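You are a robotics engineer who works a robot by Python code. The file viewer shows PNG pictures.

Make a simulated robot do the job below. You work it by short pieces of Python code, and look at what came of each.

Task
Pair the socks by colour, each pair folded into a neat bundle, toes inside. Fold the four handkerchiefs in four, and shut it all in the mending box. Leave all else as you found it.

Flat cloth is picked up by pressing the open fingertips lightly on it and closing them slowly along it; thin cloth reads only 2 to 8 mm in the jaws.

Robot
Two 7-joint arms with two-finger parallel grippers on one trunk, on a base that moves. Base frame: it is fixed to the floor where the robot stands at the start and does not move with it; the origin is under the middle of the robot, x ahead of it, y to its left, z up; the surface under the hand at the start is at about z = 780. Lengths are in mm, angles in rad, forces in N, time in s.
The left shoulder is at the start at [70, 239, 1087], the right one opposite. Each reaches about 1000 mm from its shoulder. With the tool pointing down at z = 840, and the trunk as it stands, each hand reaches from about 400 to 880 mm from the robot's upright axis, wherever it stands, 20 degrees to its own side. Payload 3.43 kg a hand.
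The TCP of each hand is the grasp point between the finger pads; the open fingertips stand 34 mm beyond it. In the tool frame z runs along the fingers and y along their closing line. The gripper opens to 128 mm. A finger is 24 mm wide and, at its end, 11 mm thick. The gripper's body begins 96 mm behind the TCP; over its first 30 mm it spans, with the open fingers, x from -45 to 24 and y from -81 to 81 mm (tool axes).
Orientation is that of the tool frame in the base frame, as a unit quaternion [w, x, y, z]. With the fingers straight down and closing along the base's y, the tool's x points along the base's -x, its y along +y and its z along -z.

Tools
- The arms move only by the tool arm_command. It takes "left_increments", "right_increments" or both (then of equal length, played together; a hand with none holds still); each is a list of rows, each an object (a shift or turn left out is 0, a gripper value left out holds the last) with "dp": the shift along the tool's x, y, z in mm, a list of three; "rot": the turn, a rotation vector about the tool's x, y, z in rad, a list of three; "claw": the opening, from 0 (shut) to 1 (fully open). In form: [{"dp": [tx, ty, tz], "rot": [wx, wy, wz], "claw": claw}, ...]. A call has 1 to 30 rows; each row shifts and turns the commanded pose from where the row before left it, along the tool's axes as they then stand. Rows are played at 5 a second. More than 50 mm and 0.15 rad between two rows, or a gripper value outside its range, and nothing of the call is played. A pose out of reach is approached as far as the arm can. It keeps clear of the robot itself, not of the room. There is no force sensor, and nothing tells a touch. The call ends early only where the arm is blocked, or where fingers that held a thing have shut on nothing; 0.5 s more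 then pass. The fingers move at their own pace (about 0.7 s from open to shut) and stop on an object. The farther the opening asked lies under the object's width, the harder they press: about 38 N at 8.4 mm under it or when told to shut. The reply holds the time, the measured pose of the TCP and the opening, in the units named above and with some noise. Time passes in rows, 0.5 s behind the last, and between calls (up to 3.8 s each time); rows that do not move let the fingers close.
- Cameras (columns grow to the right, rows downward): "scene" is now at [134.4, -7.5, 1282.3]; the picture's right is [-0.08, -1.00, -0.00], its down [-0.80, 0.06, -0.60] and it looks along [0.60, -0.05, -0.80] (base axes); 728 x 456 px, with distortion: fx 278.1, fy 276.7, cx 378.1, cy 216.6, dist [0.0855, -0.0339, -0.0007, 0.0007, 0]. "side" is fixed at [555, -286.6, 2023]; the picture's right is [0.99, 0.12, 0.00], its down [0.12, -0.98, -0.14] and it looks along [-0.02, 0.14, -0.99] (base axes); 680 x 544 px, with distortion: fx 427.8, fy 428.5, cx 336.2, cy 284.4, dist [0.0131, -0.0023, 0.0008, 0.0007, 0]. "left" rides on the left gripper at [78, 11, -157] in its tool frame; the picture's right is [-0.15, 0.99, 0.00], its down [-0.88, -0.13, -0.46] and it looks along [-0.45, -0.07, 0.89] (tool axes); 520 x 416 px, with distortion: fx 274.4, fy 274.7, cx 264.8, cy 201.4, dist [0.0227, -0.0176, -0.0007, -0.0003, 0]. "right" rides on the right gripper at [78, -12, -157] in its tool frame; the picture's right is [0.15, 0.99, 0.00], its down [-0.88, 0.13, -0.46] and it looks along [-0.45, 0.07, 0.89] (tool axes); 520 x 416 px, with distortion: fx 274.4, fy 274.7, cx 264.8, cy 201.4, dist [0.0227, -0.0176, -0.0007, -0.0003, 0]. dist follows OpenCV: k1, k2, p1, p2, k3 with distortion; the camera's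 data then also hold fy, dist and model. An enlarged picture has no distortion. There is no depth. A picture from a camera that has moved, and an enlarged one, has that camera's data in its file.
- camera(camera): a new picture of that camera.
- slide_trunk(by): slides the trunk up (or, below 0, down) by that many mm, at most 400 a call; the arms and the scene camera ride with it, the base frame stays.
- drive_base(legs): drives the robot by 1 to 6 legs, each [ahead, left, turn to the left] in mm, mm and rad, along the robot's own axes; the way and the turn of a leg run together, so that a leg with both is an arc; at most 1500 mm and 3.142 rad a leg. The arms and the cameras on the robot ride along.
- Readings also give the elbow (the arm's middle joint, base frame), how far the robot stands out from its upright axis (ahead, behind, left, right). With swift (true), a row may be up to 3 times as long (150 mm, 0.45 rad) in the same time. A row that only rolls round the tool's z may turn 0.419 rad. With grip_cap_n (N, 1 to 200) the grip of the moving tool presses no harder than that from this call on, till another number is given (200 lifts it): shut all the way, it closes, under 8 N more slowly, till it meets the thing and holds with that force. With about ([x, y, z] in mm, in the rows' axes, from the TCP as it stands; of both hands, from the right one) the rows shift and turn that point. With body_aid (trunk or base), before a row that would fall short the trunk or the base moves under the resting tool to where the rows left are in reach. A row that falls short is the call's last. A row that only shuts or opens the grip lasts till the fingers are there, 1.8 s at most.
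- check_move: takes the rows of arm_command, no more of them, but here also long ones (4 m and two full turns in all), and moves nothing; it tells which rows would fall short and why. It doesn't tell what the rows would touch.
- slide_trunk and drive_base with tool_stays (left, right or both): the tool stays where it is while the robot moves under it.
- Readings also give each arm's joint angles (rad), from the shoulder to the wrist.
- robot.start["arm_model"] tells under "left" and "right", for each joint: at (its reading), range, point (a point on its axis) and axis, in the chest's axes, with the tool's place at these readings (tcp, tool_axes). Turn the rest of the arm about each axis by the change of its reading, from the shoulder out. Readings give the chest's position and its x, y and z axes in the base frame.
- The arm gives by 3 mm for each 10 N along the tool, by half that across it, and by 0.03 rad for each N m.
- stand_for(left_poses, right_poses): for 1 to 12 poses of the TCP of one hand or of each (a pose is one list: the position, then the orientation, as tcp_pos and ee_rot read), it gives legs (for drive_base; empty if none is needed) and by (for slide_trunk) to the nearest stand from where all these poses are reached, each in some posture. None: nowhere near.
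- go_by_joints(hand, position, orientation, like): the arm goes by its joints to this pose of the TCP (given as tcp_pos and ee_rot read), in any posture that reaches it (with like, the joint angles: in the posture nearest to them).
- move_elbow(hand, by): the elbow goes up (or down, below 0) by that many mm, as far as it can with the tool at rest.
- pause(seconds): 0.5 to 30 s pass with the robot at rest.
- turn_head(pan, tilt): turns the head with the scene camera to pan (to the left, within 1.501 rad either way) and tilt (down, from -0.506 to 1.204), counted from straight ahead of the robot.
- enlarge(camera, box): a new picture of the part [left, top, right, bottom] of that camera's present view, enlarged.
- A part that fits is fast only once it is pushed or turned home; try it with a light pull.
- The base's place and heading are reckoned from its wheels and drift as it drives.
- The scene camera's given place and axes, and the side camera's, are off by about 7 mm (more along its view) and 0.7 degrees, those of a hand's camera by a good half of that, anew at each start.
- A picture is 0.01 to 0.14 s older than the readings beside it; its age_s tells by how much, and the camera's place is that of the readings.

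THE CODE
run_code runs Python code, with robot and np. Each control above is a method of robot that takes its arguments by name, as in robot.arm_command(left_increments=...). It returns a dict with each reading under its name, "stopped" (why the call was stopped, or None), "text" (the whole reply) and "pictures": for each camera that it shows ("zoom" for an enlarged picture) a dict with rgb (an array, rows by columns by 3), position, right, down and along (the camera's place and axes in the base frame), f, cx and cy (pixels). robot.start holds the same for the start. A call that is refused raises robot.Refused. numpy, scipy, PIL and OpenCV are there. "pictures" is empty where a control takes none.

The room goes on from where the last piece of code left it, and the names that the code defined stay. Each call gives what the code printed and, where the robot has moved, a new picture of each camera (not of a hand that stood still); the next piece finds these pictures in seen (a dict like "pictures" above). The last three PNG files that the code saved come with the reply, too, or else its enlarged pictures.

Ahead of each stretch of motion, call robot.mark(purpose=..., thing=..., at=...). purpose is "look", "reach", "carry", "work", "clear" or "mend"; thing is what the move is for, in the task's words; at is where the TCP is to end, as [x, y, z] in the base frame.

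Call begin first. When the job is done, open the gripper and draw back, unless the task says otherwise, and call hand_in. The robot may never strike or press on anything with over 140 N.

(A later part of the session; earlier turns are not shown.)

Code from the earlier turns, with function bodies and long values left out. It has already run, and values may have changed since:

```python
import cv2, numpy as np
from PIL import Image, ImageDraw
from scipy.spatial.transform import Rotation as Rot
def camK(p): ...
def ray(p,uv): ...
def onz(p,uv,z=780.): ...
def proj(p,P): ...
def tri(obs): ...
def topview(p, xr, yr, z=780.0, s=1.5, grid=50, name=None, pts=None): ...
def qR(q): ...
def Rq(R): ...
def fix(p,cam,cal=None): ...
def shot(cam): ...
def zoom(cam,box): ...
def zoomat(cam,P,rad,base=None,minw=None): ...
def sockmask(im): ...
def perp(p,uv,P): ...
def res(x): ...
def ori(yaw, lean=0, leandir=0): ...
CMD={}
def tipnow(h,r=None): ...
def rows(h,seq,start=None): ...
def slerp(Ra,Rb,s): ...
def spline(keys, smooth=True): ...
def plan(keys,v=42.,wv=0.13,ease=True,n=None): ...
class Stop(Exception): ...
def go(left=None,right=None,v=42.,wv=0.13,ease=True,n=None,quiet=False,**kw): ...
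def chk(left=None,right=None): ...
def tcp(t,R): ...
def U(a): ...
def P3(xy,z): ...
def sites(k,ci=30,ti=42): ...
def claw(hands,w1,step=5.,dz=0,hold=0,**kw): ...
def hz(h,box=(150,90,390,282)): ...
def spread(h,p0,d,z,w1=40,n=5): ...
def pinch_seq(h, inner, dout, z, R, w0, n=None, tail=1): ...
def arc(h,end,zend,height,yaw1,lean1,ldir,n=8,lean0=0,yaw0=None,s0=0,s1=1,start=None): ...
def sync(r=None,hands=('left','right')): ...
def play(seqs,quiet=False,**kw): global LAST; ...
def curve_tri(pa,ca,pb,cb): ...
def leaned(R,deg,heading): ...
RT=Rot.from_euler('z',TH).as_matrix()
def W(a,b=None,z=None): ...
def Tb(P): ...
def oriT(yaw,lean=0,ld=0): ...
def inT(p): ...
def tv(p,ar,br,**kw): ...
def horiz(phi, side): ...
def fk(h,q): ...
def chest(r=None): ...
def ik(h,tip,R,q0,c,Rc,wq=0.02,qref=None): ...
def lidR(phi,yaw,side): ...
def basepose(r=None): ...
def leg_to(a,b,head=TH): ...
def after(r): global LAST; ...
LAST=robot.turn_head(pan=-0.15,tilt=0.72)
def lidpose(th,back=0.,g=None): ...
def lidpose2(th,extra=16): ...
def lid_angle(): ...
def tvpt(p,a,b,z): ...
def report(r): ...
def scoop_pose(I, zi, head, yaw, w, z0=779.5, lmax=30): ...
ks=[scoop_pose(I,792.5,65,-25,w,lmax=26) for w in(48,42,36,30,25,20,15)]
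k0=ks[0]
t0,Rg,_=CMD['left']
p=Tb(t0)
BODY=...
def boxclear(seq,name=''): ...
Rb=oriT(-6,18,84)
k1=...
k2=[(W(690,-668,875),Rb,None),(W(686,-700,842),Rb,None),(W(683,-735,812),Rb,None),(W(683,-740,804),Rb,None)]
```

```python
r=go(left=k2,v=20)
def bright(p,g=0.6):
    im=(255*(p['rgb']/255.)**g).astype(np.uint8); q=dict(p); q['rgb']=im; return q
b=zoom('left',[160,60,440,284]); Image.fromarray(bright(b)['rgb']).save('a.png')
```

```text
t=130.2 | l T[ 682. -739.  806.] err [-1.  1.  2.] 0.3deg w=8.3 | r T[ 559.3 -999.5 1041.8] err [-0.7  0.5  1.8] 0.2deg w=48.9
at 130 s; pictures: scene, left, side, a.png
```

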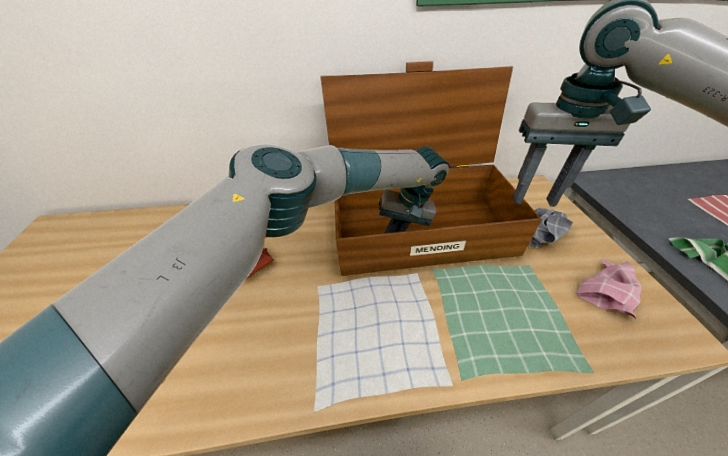

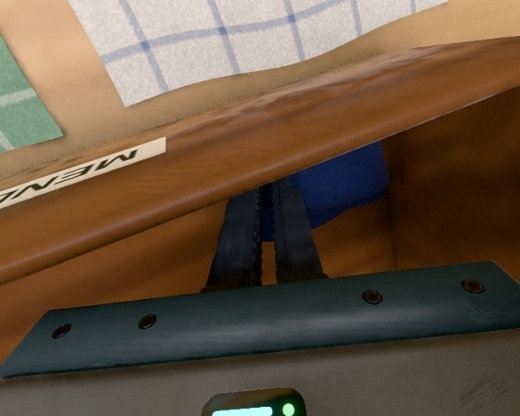

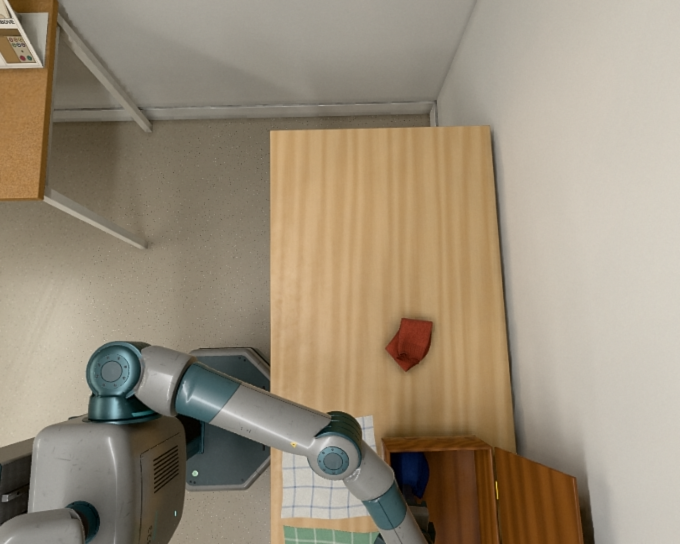

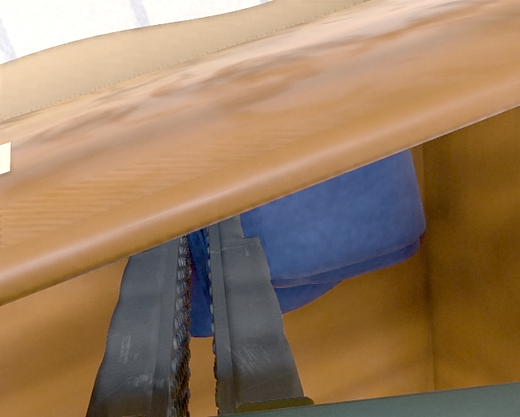

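```python
t0,Rg,_=CMD['left']; y=Rg[:,1]*np.sign(Rg[2,1])   # from the outer to the inner finger
robot.mark(purpose="clear", thing="the blue bundle", at=tcp(W(700,-720,960),Rg))
inner=t0+y*4.2
s=[]
for w,lam in((18,17),(30,14),(42,12),(50,11)):
    R=oriT(-6,lam,84); yy=R[:,1]*np.sign(R[2,1]); s.append((inner-yy*w/2+[0,0,1.5],R,w))
boxclear(s)
play({'left':s})
k=[(s[-1][0]+[0,0,40],None,None),(W(715,-735,930),oriT(-3,5,84),None)]
r=go(left=k,v=36)
b=zoom('left',[160,60,460,300]); Image.fromarray(bright(b)['rgb']).save('a.png')
```

```text
clearance to box 16, body over table 125
t=131.3 | l T[ 680.3 -759.   803.3] err [-0.6  1.4  1.3] 0.3deg w=50.3 | r T[ 559.4 -999.8 1041.7] err [-0.6  0.2  1.7] 0.2deg w=48.9 
t=133.0 | l T[ 713.9 -733.9  930.9] err [-1.1  1.1  0.9] 0.3deg w=50.3 | r T[ 559.4 -999.8 1041.6] err [-0.6  0.2  1.6] 0.2deg w=48.9
at 133 s; pictures: scene, left, side, a.png
```

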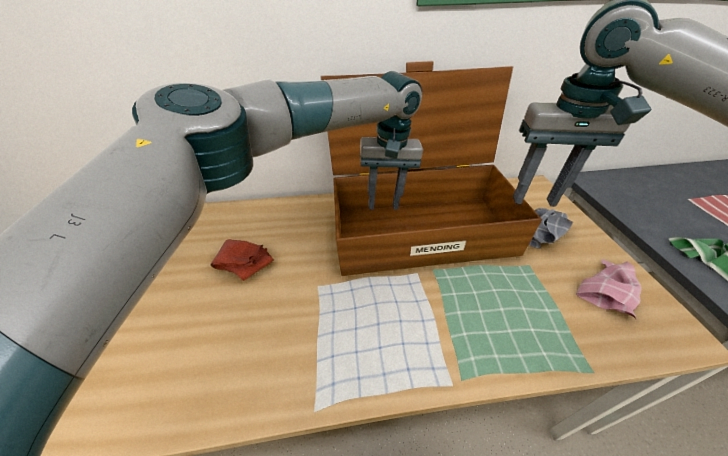

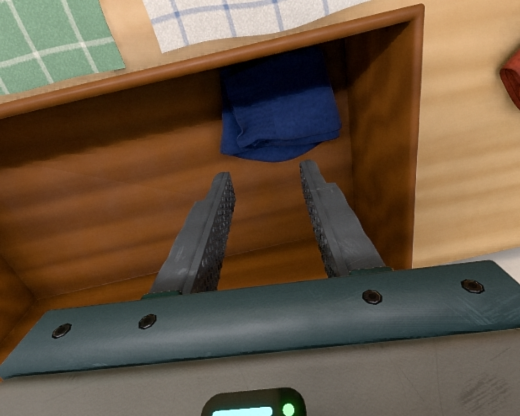

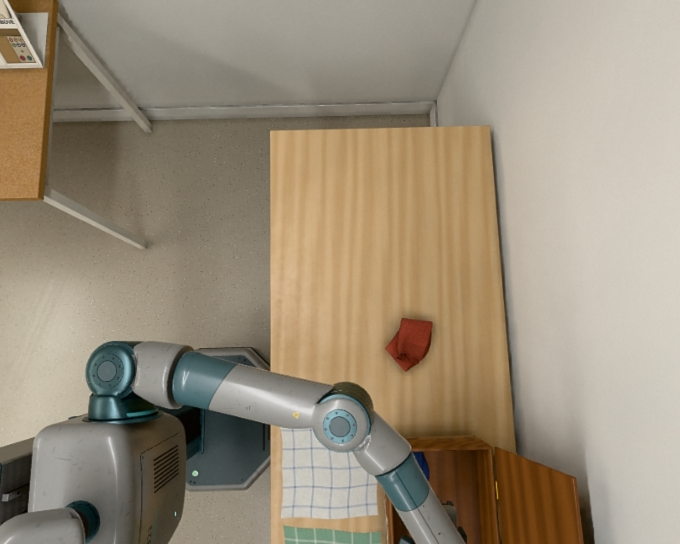

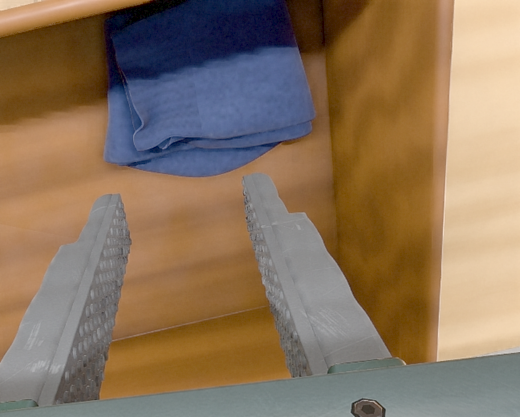

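```python
tv(bright(shot('left')),(620,890),(-860,-600),z=800,s=2.5,grid=20,name='a.png')
I=(703,-378)
ksr=[scoop_pose(I,792.5,58,-32,w,lmax=26) for w in(46,40,34,29,24,20,15)]
for lx in(10,15,20):
    Rb=leaned(oriT(-10,14,80),lx,8.36)
    print(lx); chk(left=[(W(700,-500,1000),oriT(-20,10,70),0),ksr[0],ksr[-1],(W(720,-420,1060),ksr[-1][1],0),(W(800,-660,1060),Rb,0),(W(805,-660,900),Rb,0),(W(808,-740,806),Rb,0),(W(808,-760,806),Rb,0)])
    boxclear([(W(808,-740,806),Rb,0)])
```

```text
10
left hand would fall short: row 7, 8 (row 7: joint 2 at its end (1 is at the shoulder); short by 22.0 mm and 0.0 rad; no clear posture reaches the last pose from here; it does with the base 100.0 mm ahead and 0.0 to the left; it does with the tool turned by [0.0, -0.506, -0.14] rad about the base axes; with body_aid the robot looks for a place from which the rows are in reach)
 clearance to box 46, body over table 124
15
left hand would fall short: row 8 (row 8: joint 2 at its end (1 is at the shoulder); short by 17.0 mm and 0.0 rad; no clear posture reaches the last pose from here; it does with the base 100.0 mm ahead and 0.0 to the left; it does with the tool turned by [0.017, -0.506, -0.14] rad about the base axes; with body_aid the robot looks for a place from which the rows are in reach)
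 clearance to box 31, body over table 118
20
every row is in reach
 clearance to box 20, body over table 111
at 133 s; pictures: scene, side, a.png
```

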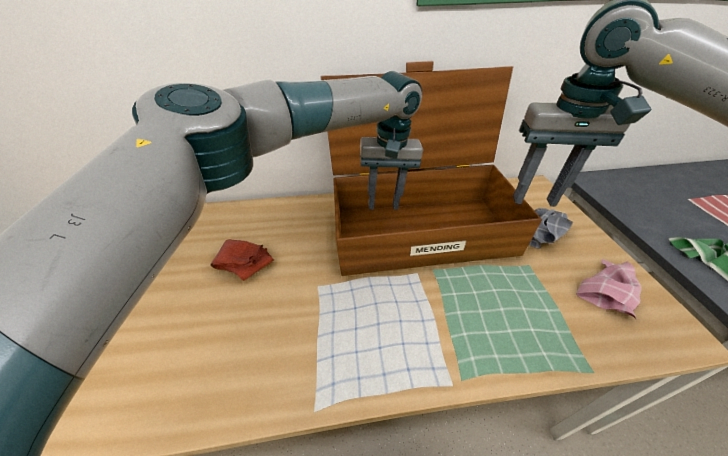

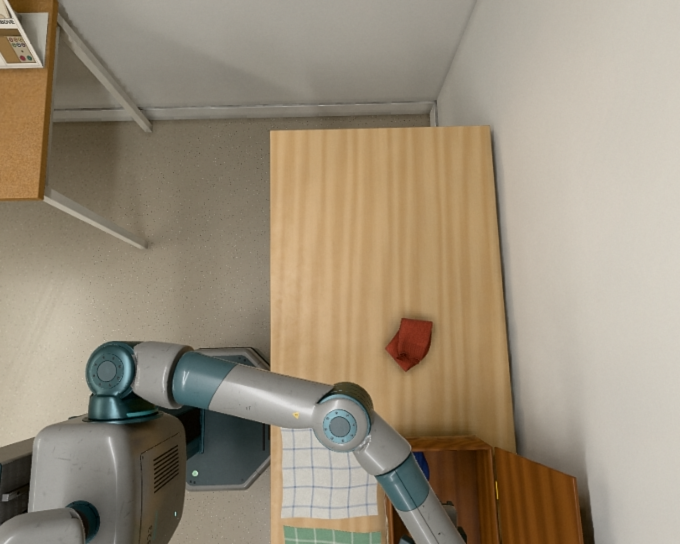

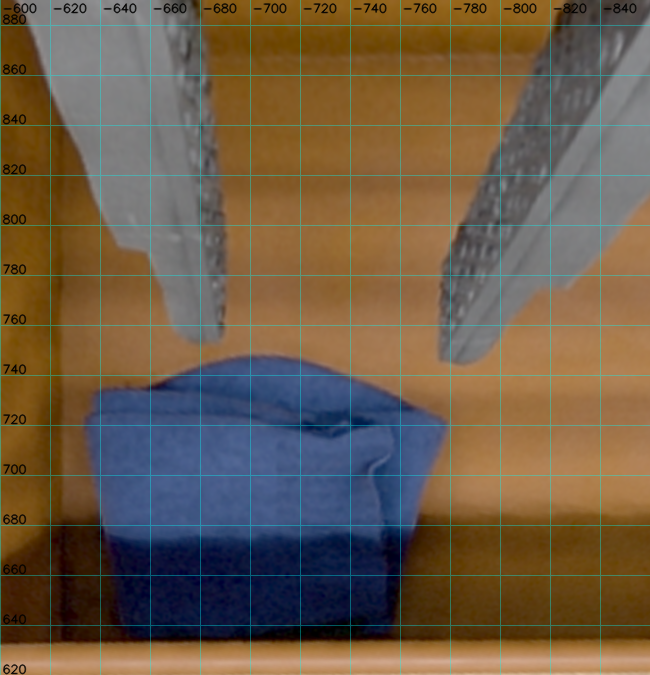

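```python
ksr=[scoop_pose(I,792.5,58,-32,w,lmax=26) for w in(50,43,36,30,25,20,15)]
k0=ksr[0]
robot.mark(purpose="reach", thing="the red bundle", at=tcp(k0[0],k0[1]))
pre=[(W(712,-690,965),None,None),(W(700,-540,965),oriT(-20,8,70),50),(k0[0]+W(4,-10,85),k0[1],50),(k0[0]+W(1,2,35),k0[1],50),(k0[0]+[0,0,12],k0[1],50)]
boxclear(plan({'left':pre})['left']+ksr)
r=go(left=pre)
a=zoom('scene',[185,220,305,295]); b=zoom('left',[160,70,400,262])
```

```text
clearance to box 39, body over table 90
t=136.6 | l T[ 688.4 -397.8  799.9] err [-1.7  0.9  0.8] 0.3deg w=50.3 | r T[ 559.4 -999.5 1041.8] err [-0.6  0.5  1.8] 0.2deg w=48.9
at 137 s; pictures: scene, left, side, 267_zoom.png, 268_zoom.png
```

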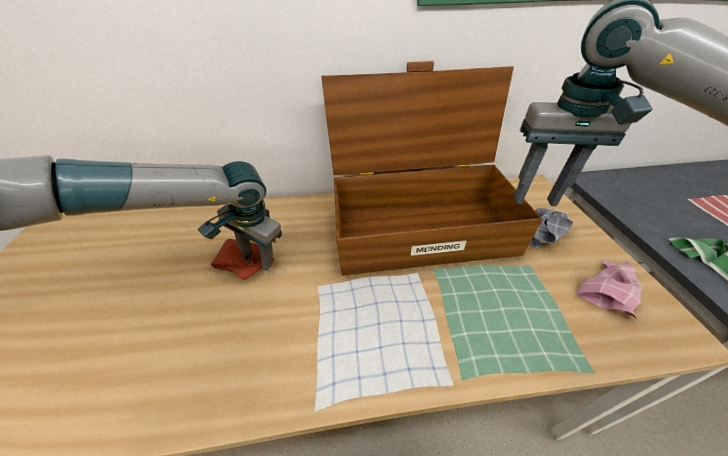

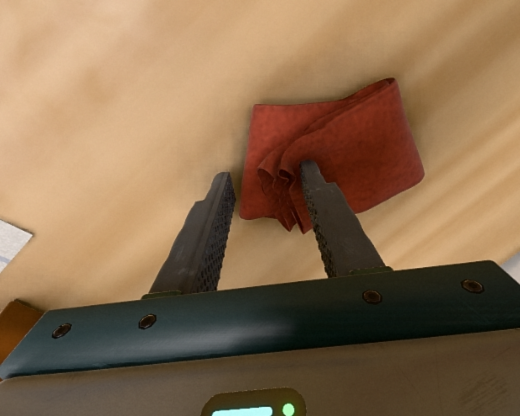

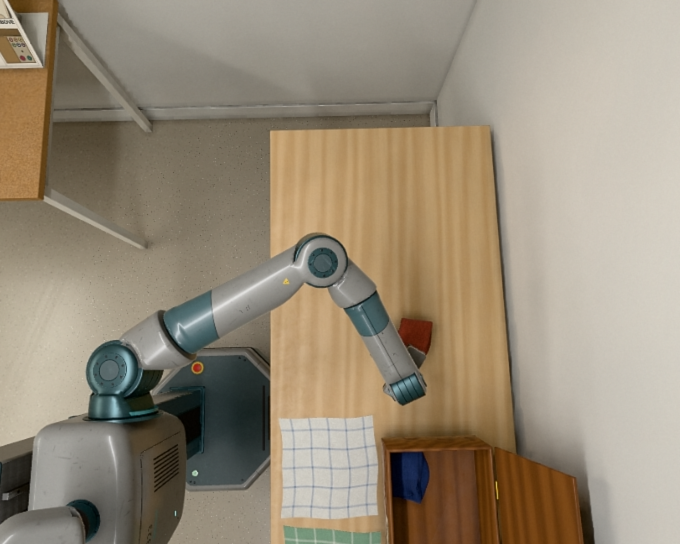

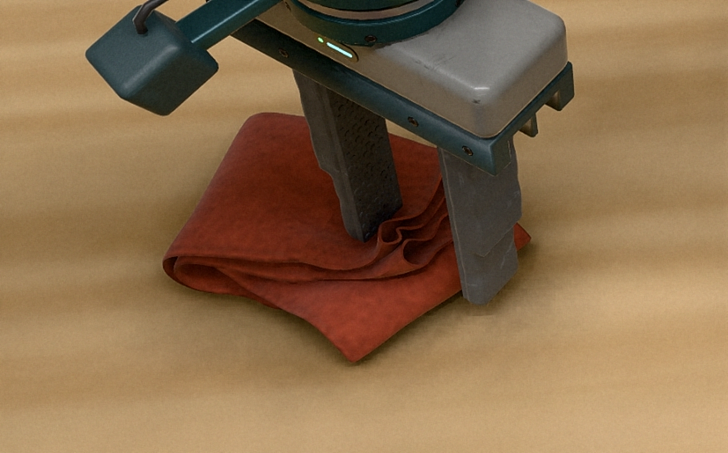

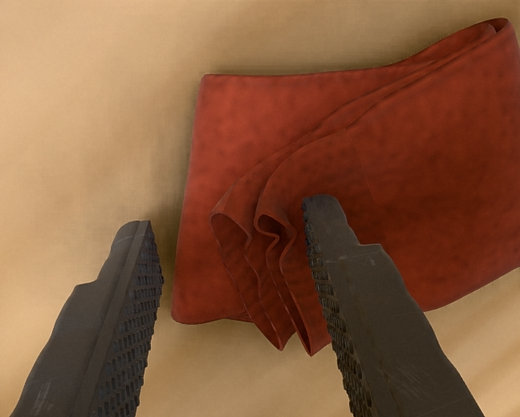

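```python
I2=np.array(I)+7*U(58)
ksr=[scoop_pose(I2,792.5,58,-32,w,lmax=26) for w in(56,49,42,36,30,25,20,15)]; k0=ksr[0]
r=play({'left':[(k0[0]+[0,0,14],k0[1],56),(k0[0]+[0,0,5],k0[1],56),k0,k0]+ksr[1:]+[(ksr[-1][0],ksr[-1][1],8),(ksr[-1][0],ksr[-1][1],0)]})
b0=zoom('left',[160,70,400,262])
if r['left_grip_width']>6.5:
    t0,Rg,_=CMD['left']; p=Tb(t0)
    robot.mark(purpose="carry", thing="the red bundle into the mending box", at=tcp(W(815,-742,806),oriT(-4,18,86)))
    r=go(left=[(W(p+[4,8,35]),Rg,None),(W(p+[15,22,100]),Rg,None),(W(730,-400,1010),oriT(-22,22,68),None)],v=30)
    a=zoom('scene',[170,110,370,270]); b=zoom('left',[160,70,400,262])
```

```text
t=140.1 | l T[ 702.4 -377.5  791.2] err [-0.7  0.3  2. ] 0.3deg w=9.0 | r T[ 559.3 -999.6 1041.7] err [-0.7  0.4  1.7] 0.2deg w=48.9 
t=142.7 | l T[ 728.9 -399.3 1010.5] err [-1.1  0.7  0.5] 0.3deg w=8.8 | r T[ 559.5 -999.8 1041.6] err [-0.5  0.2  1.6] 0.2deg w=48.9
at 143 s; pictures: scene, left, side, 271_zoom.png, 273_zoom.png, 274_zoom.png
```

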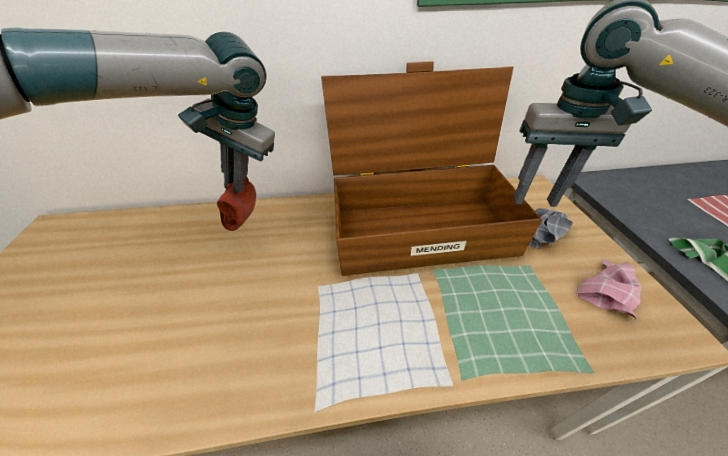

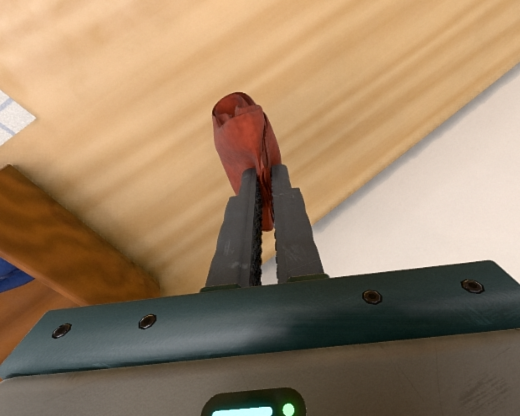

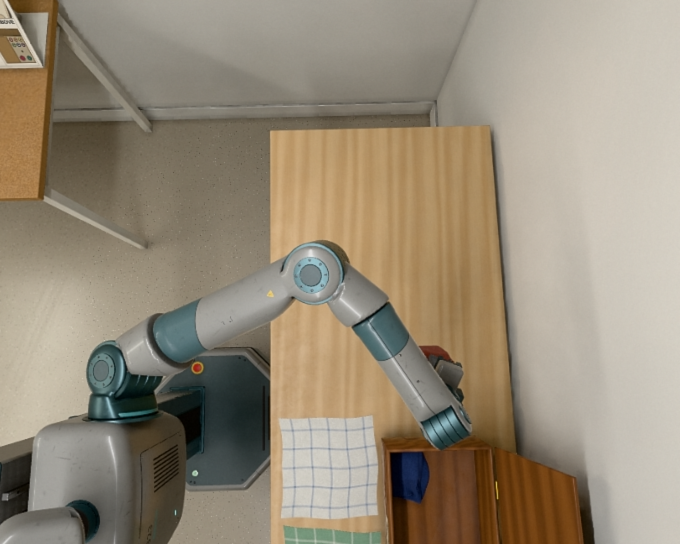

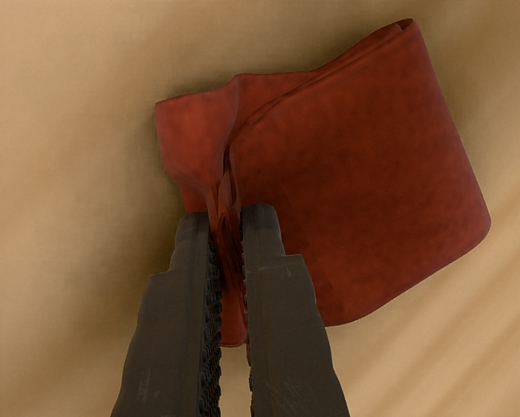

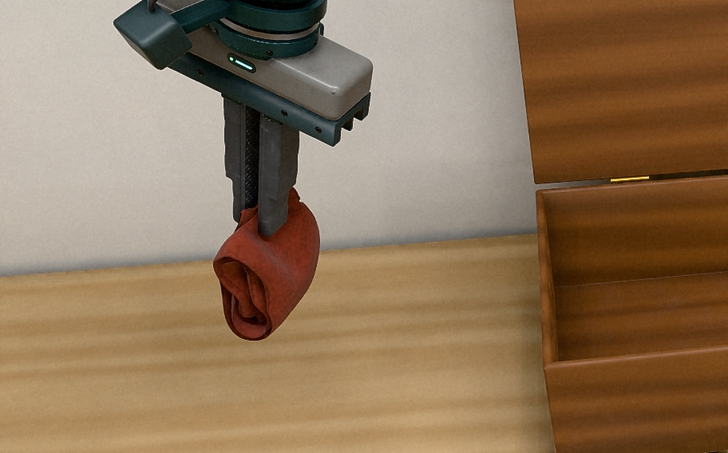

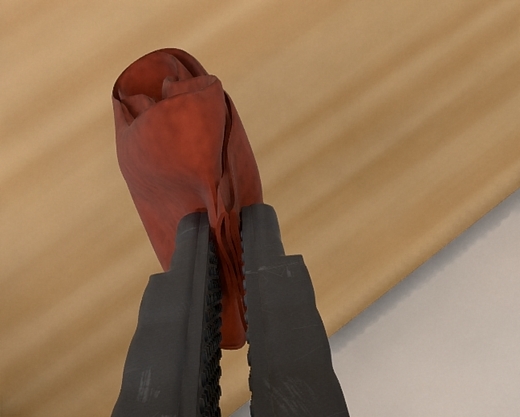

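```python
after(robot.drive_base(legs=[leg_to(28,-710)]))
BX=zoom('scene',[270,145,510,295])
Rb=leaned(oriT(-6,17,84),6,8.36)
k1=[(W(770,-570,1062),slerp(CMD['left'][1],Rb,.6),None),(W(805,-660,1050),Rb,None),(W(812,-672,975),Rb,None),(W(815,-668,905),Rb,None)]
k2=[(W(816,-674,878),Rb,None),(W(816,-704,843),Rb,None),(W(816,-738,813),Rb,None),(W(816,-744,805),Rb,None)]
chk(left=k1+k2+[(W(814,-765,803),Rb,None)]); boxclear(plan({'left':k1+k2})['left'])
tv(BX,(600,900),(-1130,-590),z=921,s=2,grid=20,name='a.png')
```

```text
t=144.6 | l T[ 733.1 -478.3 1010.5] err [-0.7  0.7  0.8] 0.0deg w=8.8 | r T[  564.3 -1079.1  1042. ] err [-0.7  0.7  0.8] 0.0deg w=48.9 
base [  30.4 -712.8] 0.06 chest z 1177.6
left hand would fall short: row 8, 9 (row 8: the arm is stretched; short by 10.0 mm and 0.0 rad; no clear posture reaches the last pose from here; it does with the base 100.0 mm ahead and 0.0 to the left; it does with the tool turned by [0.035, -0.506, -0.157] rad about the base axes; with body_aid the robot looks for a place from which the rows are in reach)
 clearance to box 31, body over table 121
at 145 s; pictures: scene, right, left, side, a.png
```

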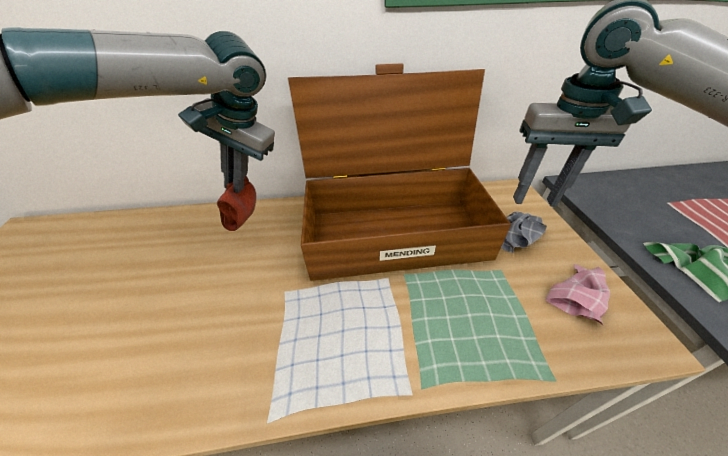

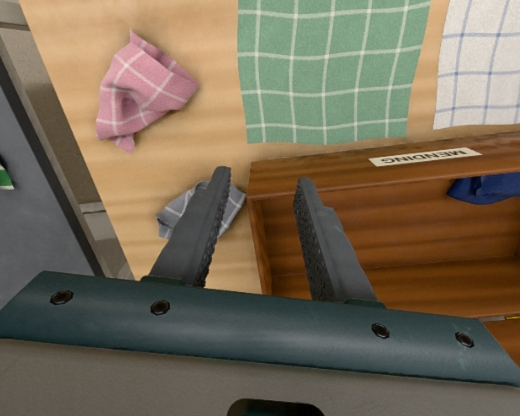

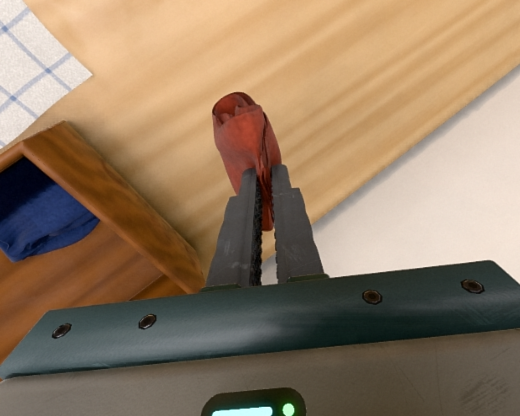

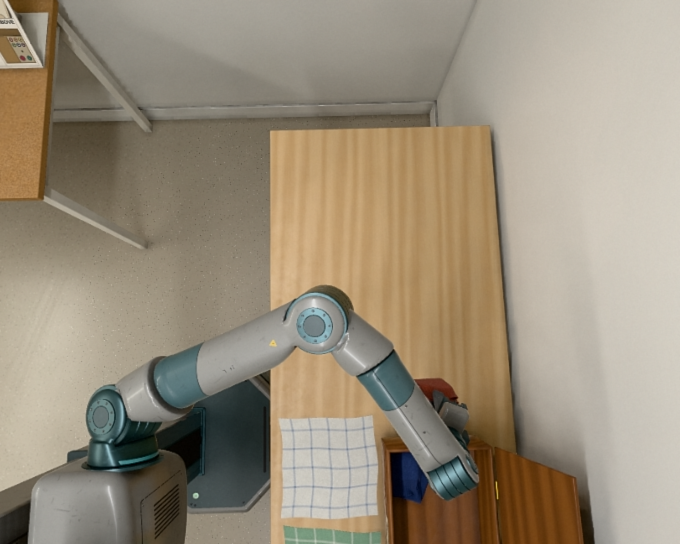

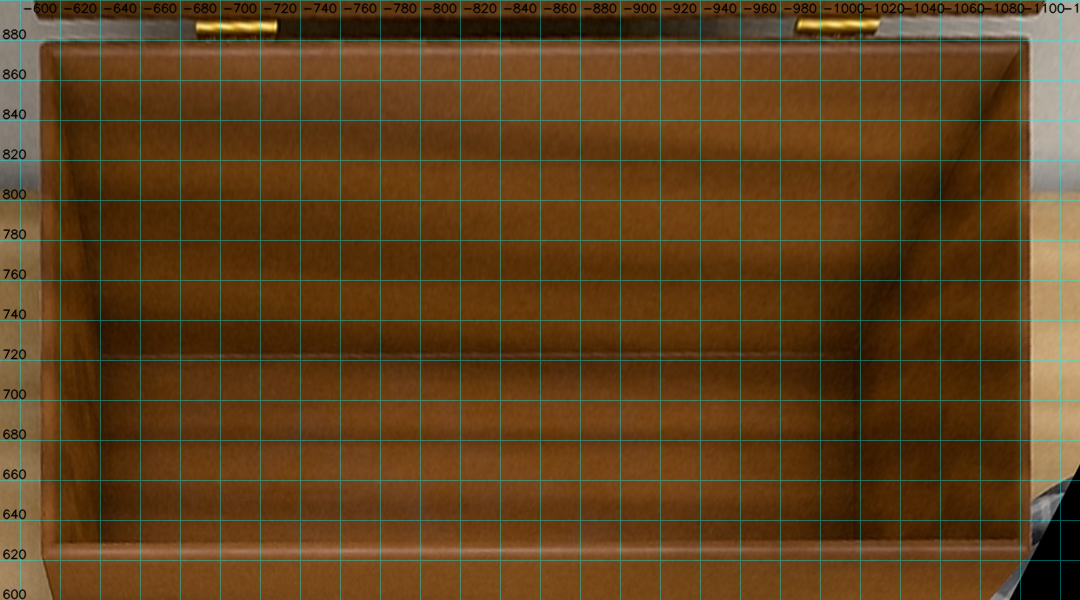

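```python
Rb=leaned(oriT(-6,16,84),12,8.36)
k1=[(W(770,-570,1062),slerp(CMD['left'][1],Rb,.6),None),(W(808,-660,1050),Rb,None),(W(818,-672,975),Rb,None),(W(820,-668,905),Rb,None)]
k2=[(W(820,-674,878),Rb,None),(W(820,-704,843),Rb,None),(W(819,-738,813),Rb,None),(W(819,-744,806),Rb,None)]
chk(left=k1+k2+[(W(817,-765,804),Rb,None)]); boxclear(plan({'left':k1+k2})['left'])
r=go(left=k1,v=34)
b=zoom('left',[140,50,420,274]); Image.fromarray(bright(b)['rgb']).save('a.png')
a=zoom('side',[370,420,500,524]); Image.fromarray(bright(a)['rgb']).save('b.png')
```

```text
every row is in reach
 clearance to box 39, body over table 119
t=147.9 | l T[ 819.4 -668.   906.4] err [-0.6 -0.   1.4] 0.3deg w=8.7 | r T[  564.2 -1080.2  1041.7] err [-0.9 -0.4  0.5] 0.1deg w=48.9
at 148 s; pictures: scene, left, side, a.png, b.png
```

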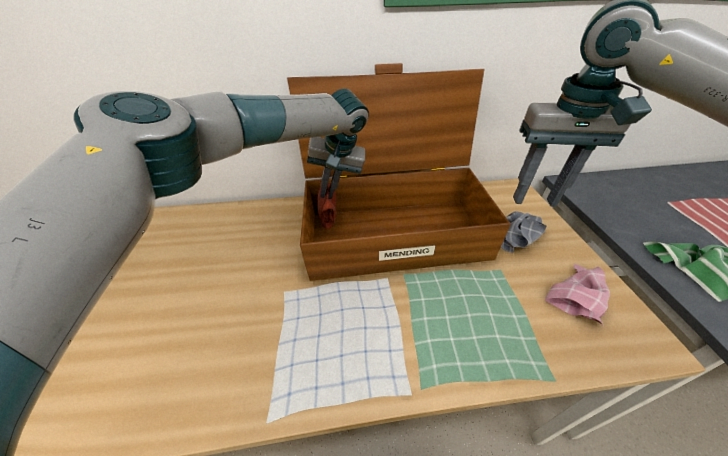

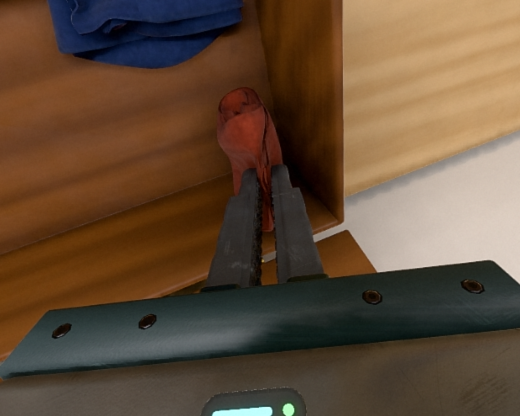

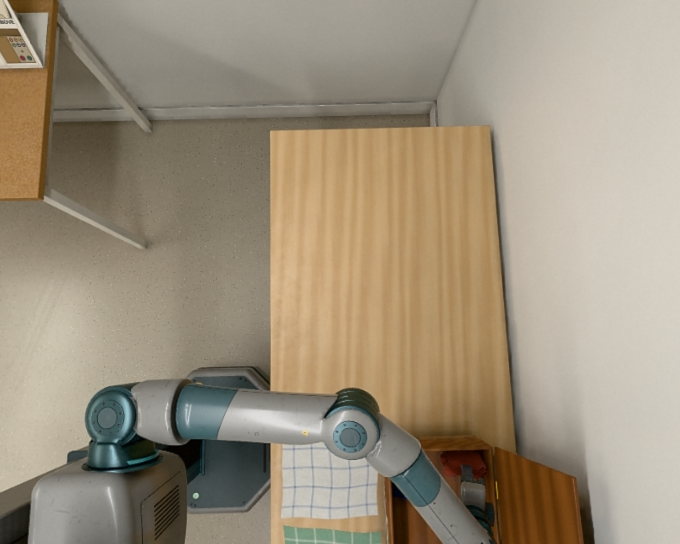

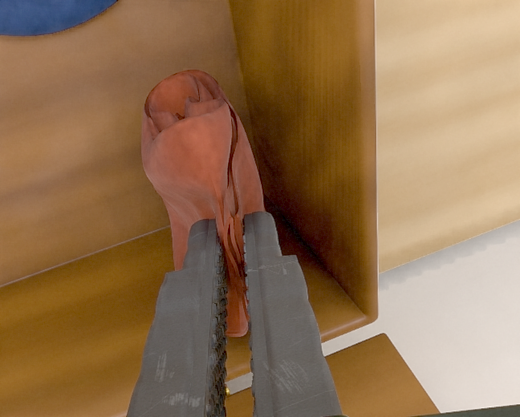

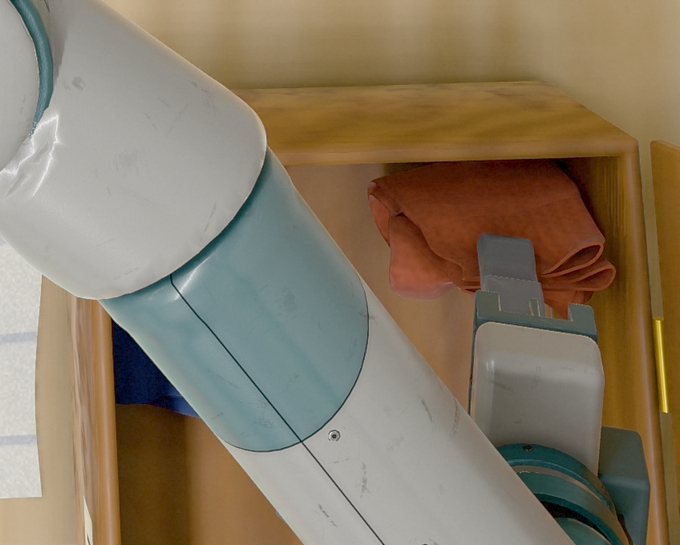

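```python
k2=[(W(816,-674,878),Rb,None),(W(814,-704,843),Rb,None),(W(813,-738,813),Rb,None),(W(813,-744,806),Rb,None)]
r=go(left=k2,v=20)
b0=zoom('left',[160,60,440,284]); Image.fromarray(bright(b0)['rgb']).save('a.png')
t0,Rg,_=CMD['left']; y=Rg[:,1]*np.sign(Rg[2,1]); inner=t0+y*4.2
robot.mark(purpose="clear", thing="the red bundle", at=tcp(W(790,-720,950),Rg))
s=[]
for w,lam in((18,15),(30,13),(42,11),(52,10)):
    R=leaned(oriT(-6,lam,84),12,8.36); yy=R[:,1]*np.sign(R[2,1]); s.append((inner-yy*w/2+[0,0,1.5],R,w))
play({'left':s})
r=go(left=[(s[-1][0]+W(-6,0,42),None,None),(W(775,-725,945),oriT(-3,5,30),None)],v=36)
b=zoom('left',[160,0,480,256]); Image.fromarray(bright(b)['rgb']).save('b.png')
```

```text
t=152.1 | l T[ 813.2 -743.8  807.9] err [0.2 0.2 1.9] 0.3deg w=8.8 | r T[  564.2 -1080.   1041.8] err [-0.9 -0.2  0.6] 0.2deg w=48.9 
t=154.1 | l T[ 810.7 -765.2  805.3] err [-0.8  0.2  1.6] 0.3deg w=52.4 | r T[  564.2 -1080.1  1041.7] err [-0.9 -0.3  0.5] 0.1deg w=48.9 
t=155.9 | l T[ 774.3 -725.1  946.8] err [-0.7 -0.1  1.8] 0.1deg w=52.4 | r T[  564.3 -1080.5  1041.5] err [-0.7 -0.7  0.3] 0.1deg w=48.9
at 156 s; pictures: scene, left, side, a.png, b.png
```

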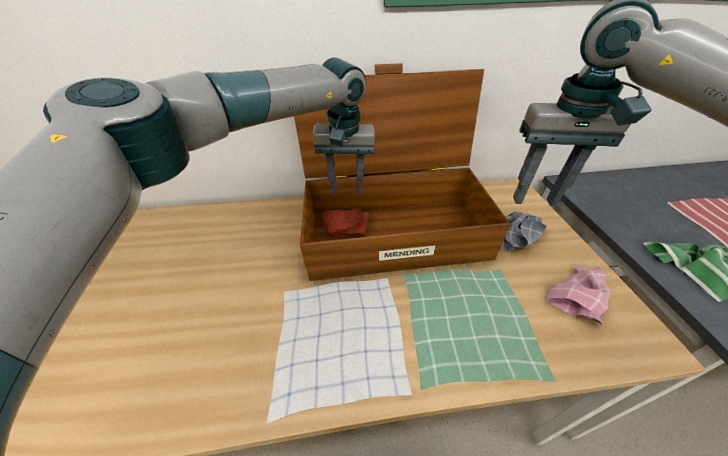

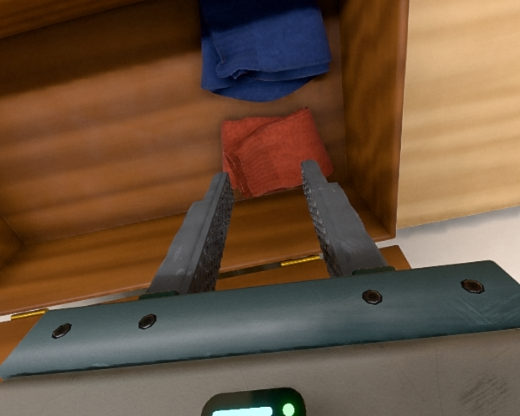

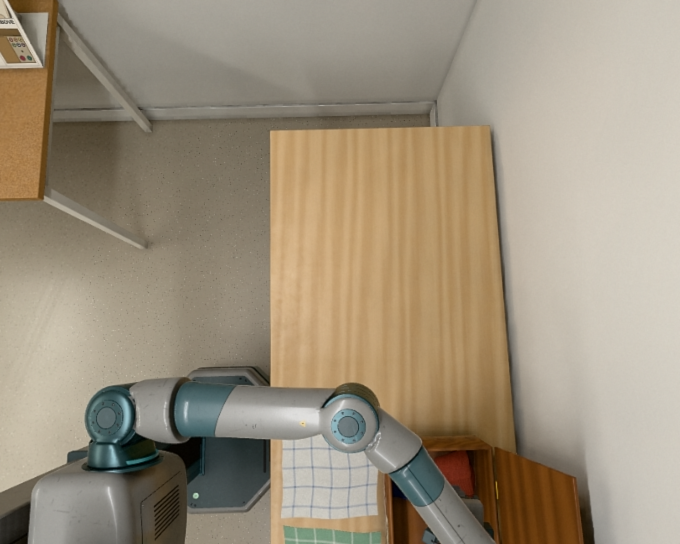

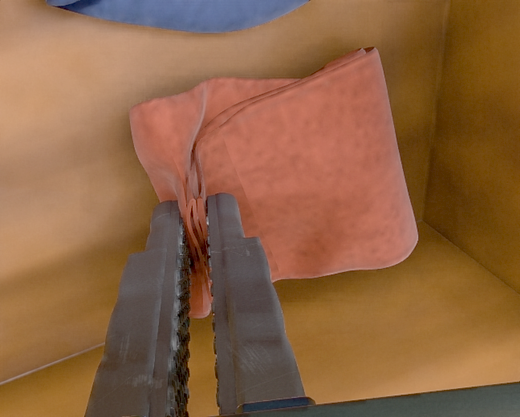

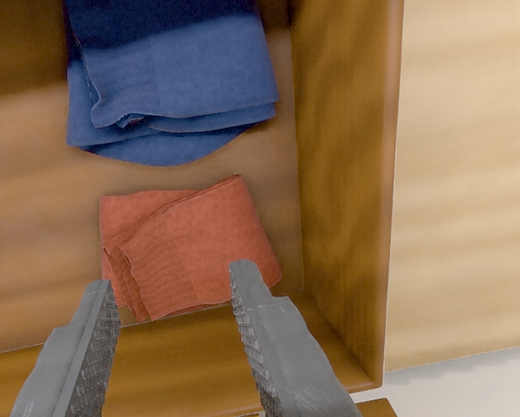

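```python
z1=zoom('scene',[250,262,510,425]); tv(z1,(300,640),(-860,-520),z=781,s=2.6,grid=20,name='a.png')
z2=zoom('scene',[385,255,595,387+10]); tv(z2,(300,640),(-1150,-810),z=781,s=2.6,grid=20,name='b.png')
z3=zoom('scene',[490,180,728,329]); Image.fromarray(z3['rgb']).save('c.png')
```

```text
at 156 s; pictures: a.png, b.png, c.png
```

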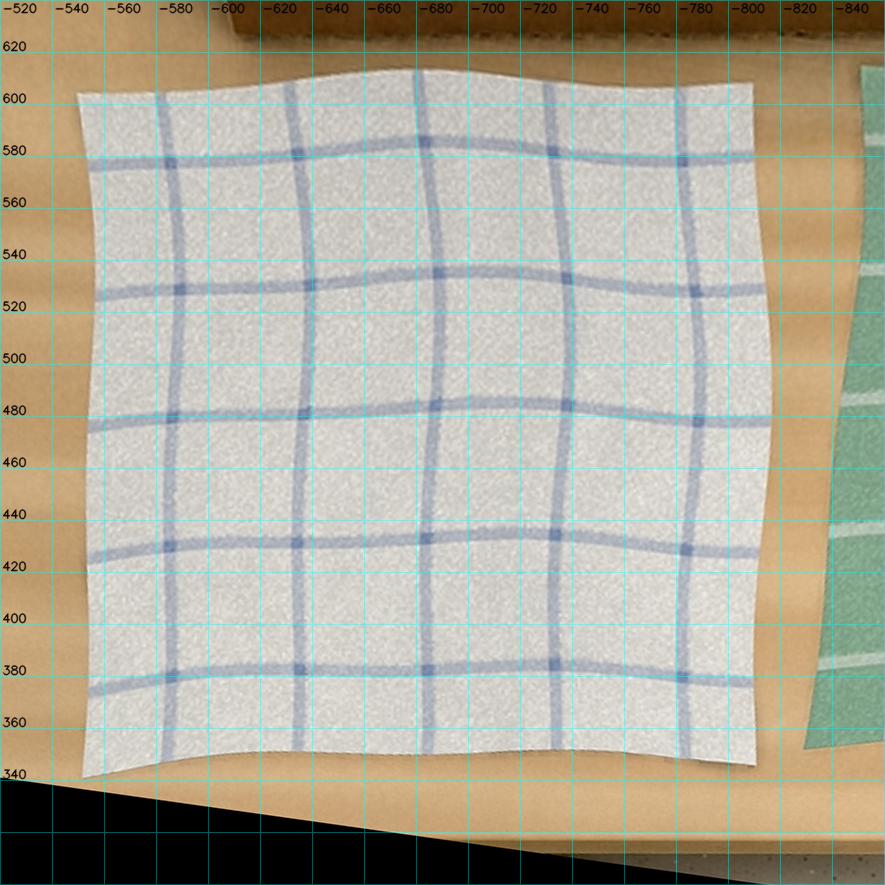

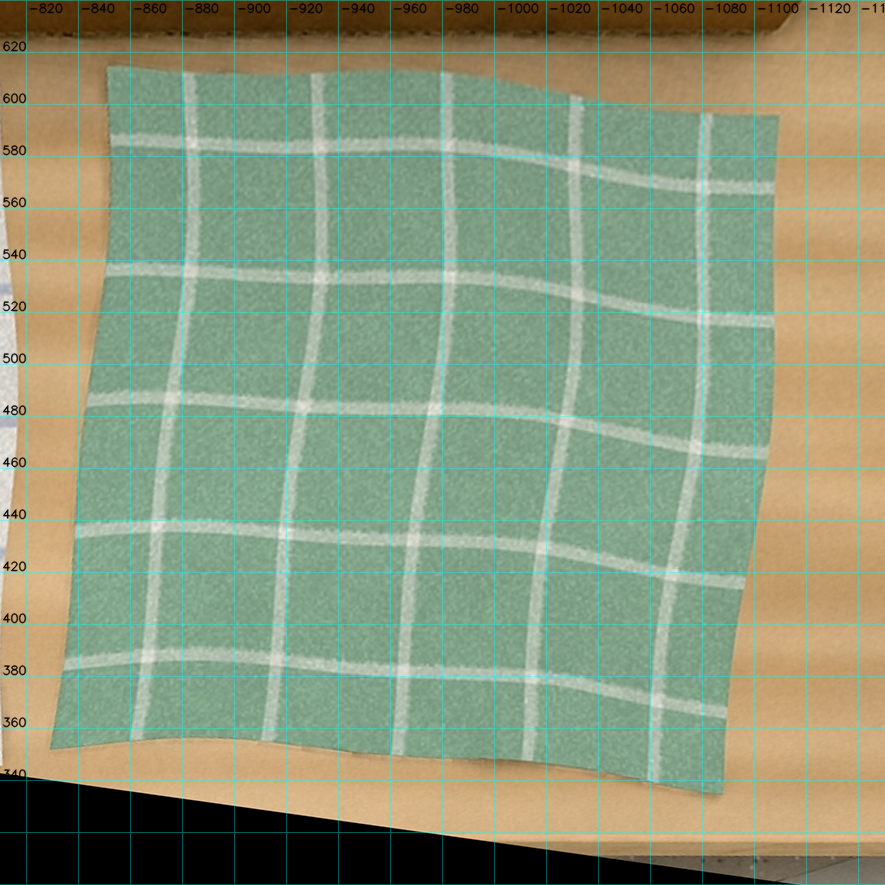

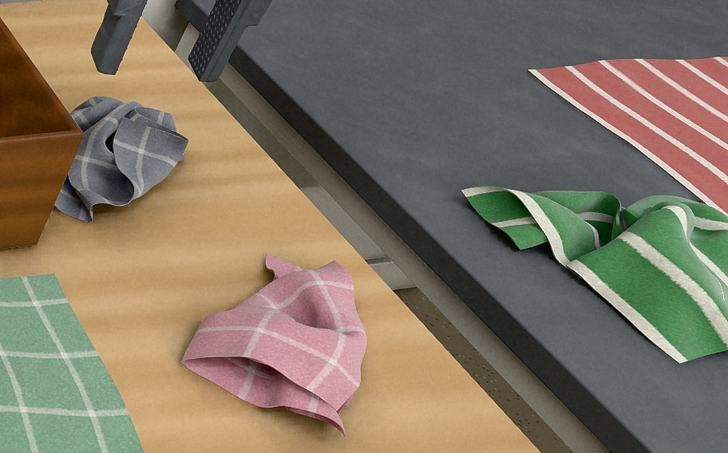

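```python
def foldR(yaw,lam,tilt):
    # lam: lean along the closing line (+: fingers point to +b); tilt: fingers point toward +a
    return RT@Rot.from_euler('z',yaw,degrees=True).as_matrix()@Rot.from_euler('y',-tilt,degrees=True).as_matrix()@ori(0,lam,90)
def fold_keys(G0,G1,z0,z1,height,lam0,lam1,tilt0=0,tilt1=0,yaw0=0,yaw1=0,n=8):
    keys=[]; G0=np.array(G0,float); G1=np.array(G1,float)
    for s in np.linspace(0,1,n+1)[1:]:
        f=(1-np.cos(np.pi*s))/2; g=np.clip((s-0.1)/0.8,0,1); g2=np.clip(s/0.5,0,1)
        keys.append((W(P3(G0+(G1-G0)*f,z0+(z1-z0)*f+height*np.sin(np.pi*s))),foldR(yaw0+(yaw1-yaw0)*g,lam0+(lam1-lam0)*g,tilt0+(tilt1-tilt0)*g2),None))
    return keys
kl=fold_keys((571,-580),(574,-786),781,792,84,-2,33,0,7); kr=fold_keys((374,-579),(378,-784),781,792,84,-2,33,0,3)
gl=(W(571,-567,780),foldR(0,-2,0),28); gr=(W(374,-566,780),foldR(0,-2,0),28)
boxclear([gl]); boxclear(kl)
def pose7(k): return tcp(k[0],k[1])+Rq(k[1])
mid=(W(476,-746,781),oriT(-90),30); lay=(W(750,-920,800),foldR(0,35,0),0)
r=robot.stand_for(left_poses=[pose7(k) for k in[gl,kl[3],kl[-1]]],right_poses=[pose7(k) for k in[gr,kr[3],kr[-1],mid,lay]]); print(r['text'])
np.set_printoptions(precision=2)
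for aa,bb in((-30,-760),(0,-740)):
  for h,ks in(('left',[gl,kl[3],kl[-1]]),('right',[gr,kr[3],kr[-1],mid,lay])):
    q=np.array(LAST[h+'_joint angles'])
    for k in ks:
        q,e,er,el=ik(h,k[0],k[1],q,W(aa+5,bb,1177),RT); print(aa,bb,h,q,round(e,1),round(er,2),el.round())
np.set_printoptions(precision=1)
```

```text
clearance to box 7, body over table 127
 clearance to box 12, body over table 74
legs: [[75.0, -75.0, 0.0]]
by: 100.0
-30 -760 left [ 1.52  0.65 -1.85  1.74 -1.65  1.24 -2.04] 0.0 0.0 [ 399. -285. 1152.]
-30 -760 left [ 1.7   0.26 -1.88  1.71 -1.64  1.53 -1.68] 0.0 0.0 [ 460. -440. 1222.]
-30 -760 left [ 1.53 -0.2  -2.01  1.19 -1.65  1.71 -1.7 ] 0.0 0.0 [ 453. -635. 1148.]
-30 -760 right [ 1.26 -0.18 -1.62  1.66 -1.87  1.64 -1.3 ] 0.0 0.0 [ 435. -889. 1049.]
-30 -760 right [ 1.28  0.25 -1.43  2.22 -1.89  1.55 -1.23] 0.0 0.0 [  448. -1074.  1064.]
-30 -760 right [ 1.01  0.75 -1.45  2.34 -2.08  1.08 -1.61] 0.0 0.0 [  328. -1267.  1004.]
-30 -760 right [ 1.13  0.26 -1.38  1.84 -1.96  1.75 -0.06] 0.0 0.0 [  426. -1077.  1004.]
-30 -760 right [ 1.14  0.39 -0.92  0.8  -1.59  1.45 -2.9 ] 0.0 0.0 [  418. -1138.  1027.]
0 -740 left [ 1.52  0.65 -1.85  1.84 -1.69  1.25 -1.92] 0.0 0.0 [ 430. -267. 1150.]
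0 -740 left [ 1.69  0.23 -1.87  1.78 -1.63  1.55 -1.58] 0.0 0.0 [ 493. -434. 1221.]
0 -740 left [ 1.52 -0.23 -2.    1.24 -1.63  1.73 -1.63] 0.0 0.0 [ 479. -628. 1147.]
0 -740 right [ 1.23 -0.15 -1.62  1.79 -1.89  1.67 -1.21] 0.0 0.0 [ 465. -882. 1037.]
0 -740 right [ 1.26  0.28 -1.43  2.33 -1.91  1.59 -1.16] 0.0 0.0 [  473. -1064.  1055.]
0 -740 right [ 0.98  0.81 -1.46  2.43 -2.12  1.08 -1.58] 0.0 0.0 [  338. -1268.  1006.]
0 -740 right [ 1.1   0.31 -1.38  1.97 -1.97  1.77  0.  ] 0.0 0.0 [  447. -1078.   996.]
0 -740 right [ 1.07  0.49 -0.9   1.   -1.58  1.45 -2.82] 0.0 0.0 [  423. -1159.  1010.]
at 156 s; pictures: scene, side
```

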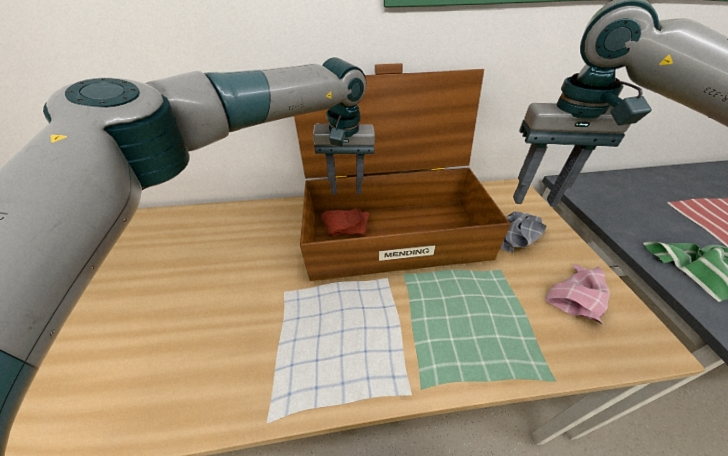

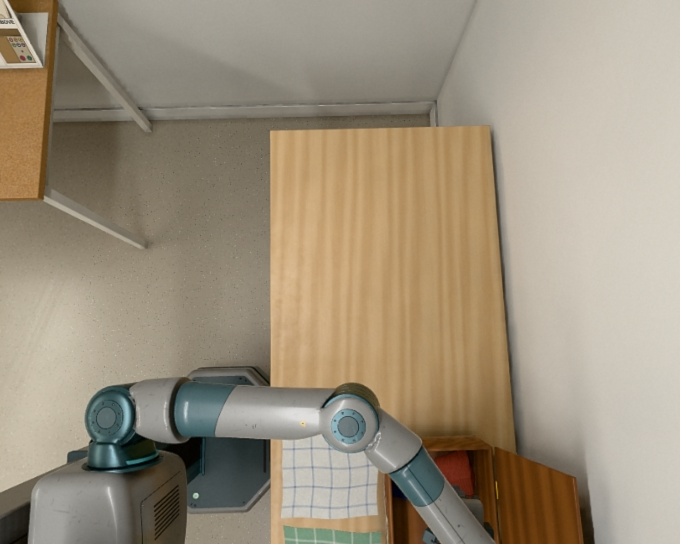

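```python
def up(k,dz,w=None): return (k[0]+[0,0,dz],k[1],k[2] if w is None else w)
al=[(W(680,-640,975),foldR(0,0,3),28),(W(572,-567,930),gl[1],28),up(gl,15),gl]
ar=[(W(450,-900,960),oriT(-5),28),(W(378,-640,880),gr[1],28),up(gr,15),gr]
chk(left=al+kl,right=ar+kr)
```

```text
right hand would fall short: row 9, 10, 11, 12 (row 9: joint 4 at its end (1 is at the shoulder); short by 18.0 mm and 0.035 rad; the last pose is in reach with the trunk moved by 50.0 mm; with body_aid the robot looks for a place from which the rows are in reach)
at 156 s; pictures: scene, side
```

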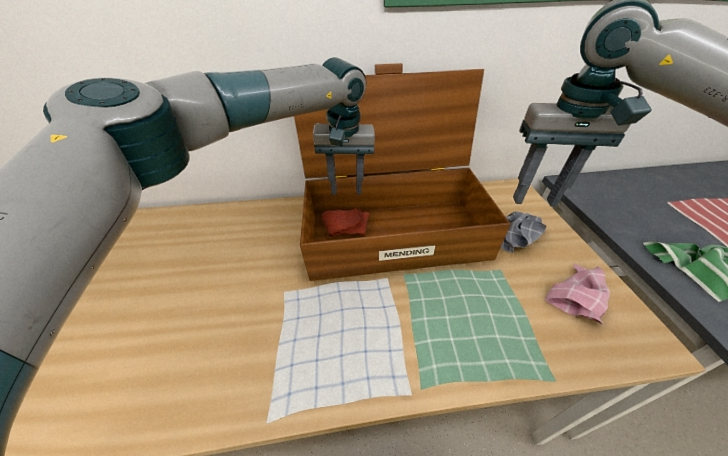

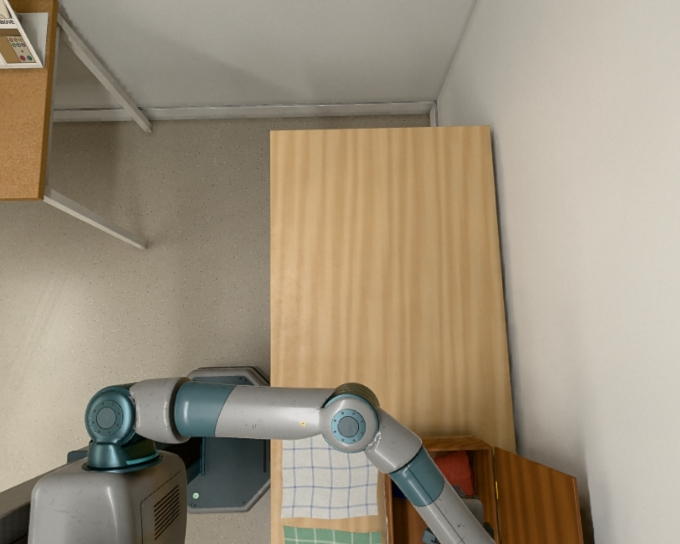

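```python
robot.mark(purpose="reach", thing="the white handkerchief's left corners", at=tcp(gl[0],gl[1]))
after(robot.drive_base(legs=[leg_to(-15,-735)]))
al=[(W(660,-660,970),foldR(0,0,3),28),(W(568,-567,925),gl[1],28),up(gl,45)]
ar=[(W(450,-920,960),oriT(-5),28),(W(378,-660,880),gr[1],28),up(gr,45)]
chk(left=al+[gl]+kl,right=ar+[gr]+kr); boxclear(plan({'left':al,'right':ar})['left'])
```

```text
t=157.8 | l T[ 728.1 -746.   946.9] err [-0.7  0.7  0.8] 0.0deg w=52.4 | r T[  518.8 -1101.6  1041.7] err [-0.7  0.7  0.8] 0.0deg w=48.9 
base [ -13.8 -732.1] 0.35 chest z 1177.7
every row is in reach
 clearance to box 36, body over table 172
at 158 s; pictures: scene, right, left, side
```

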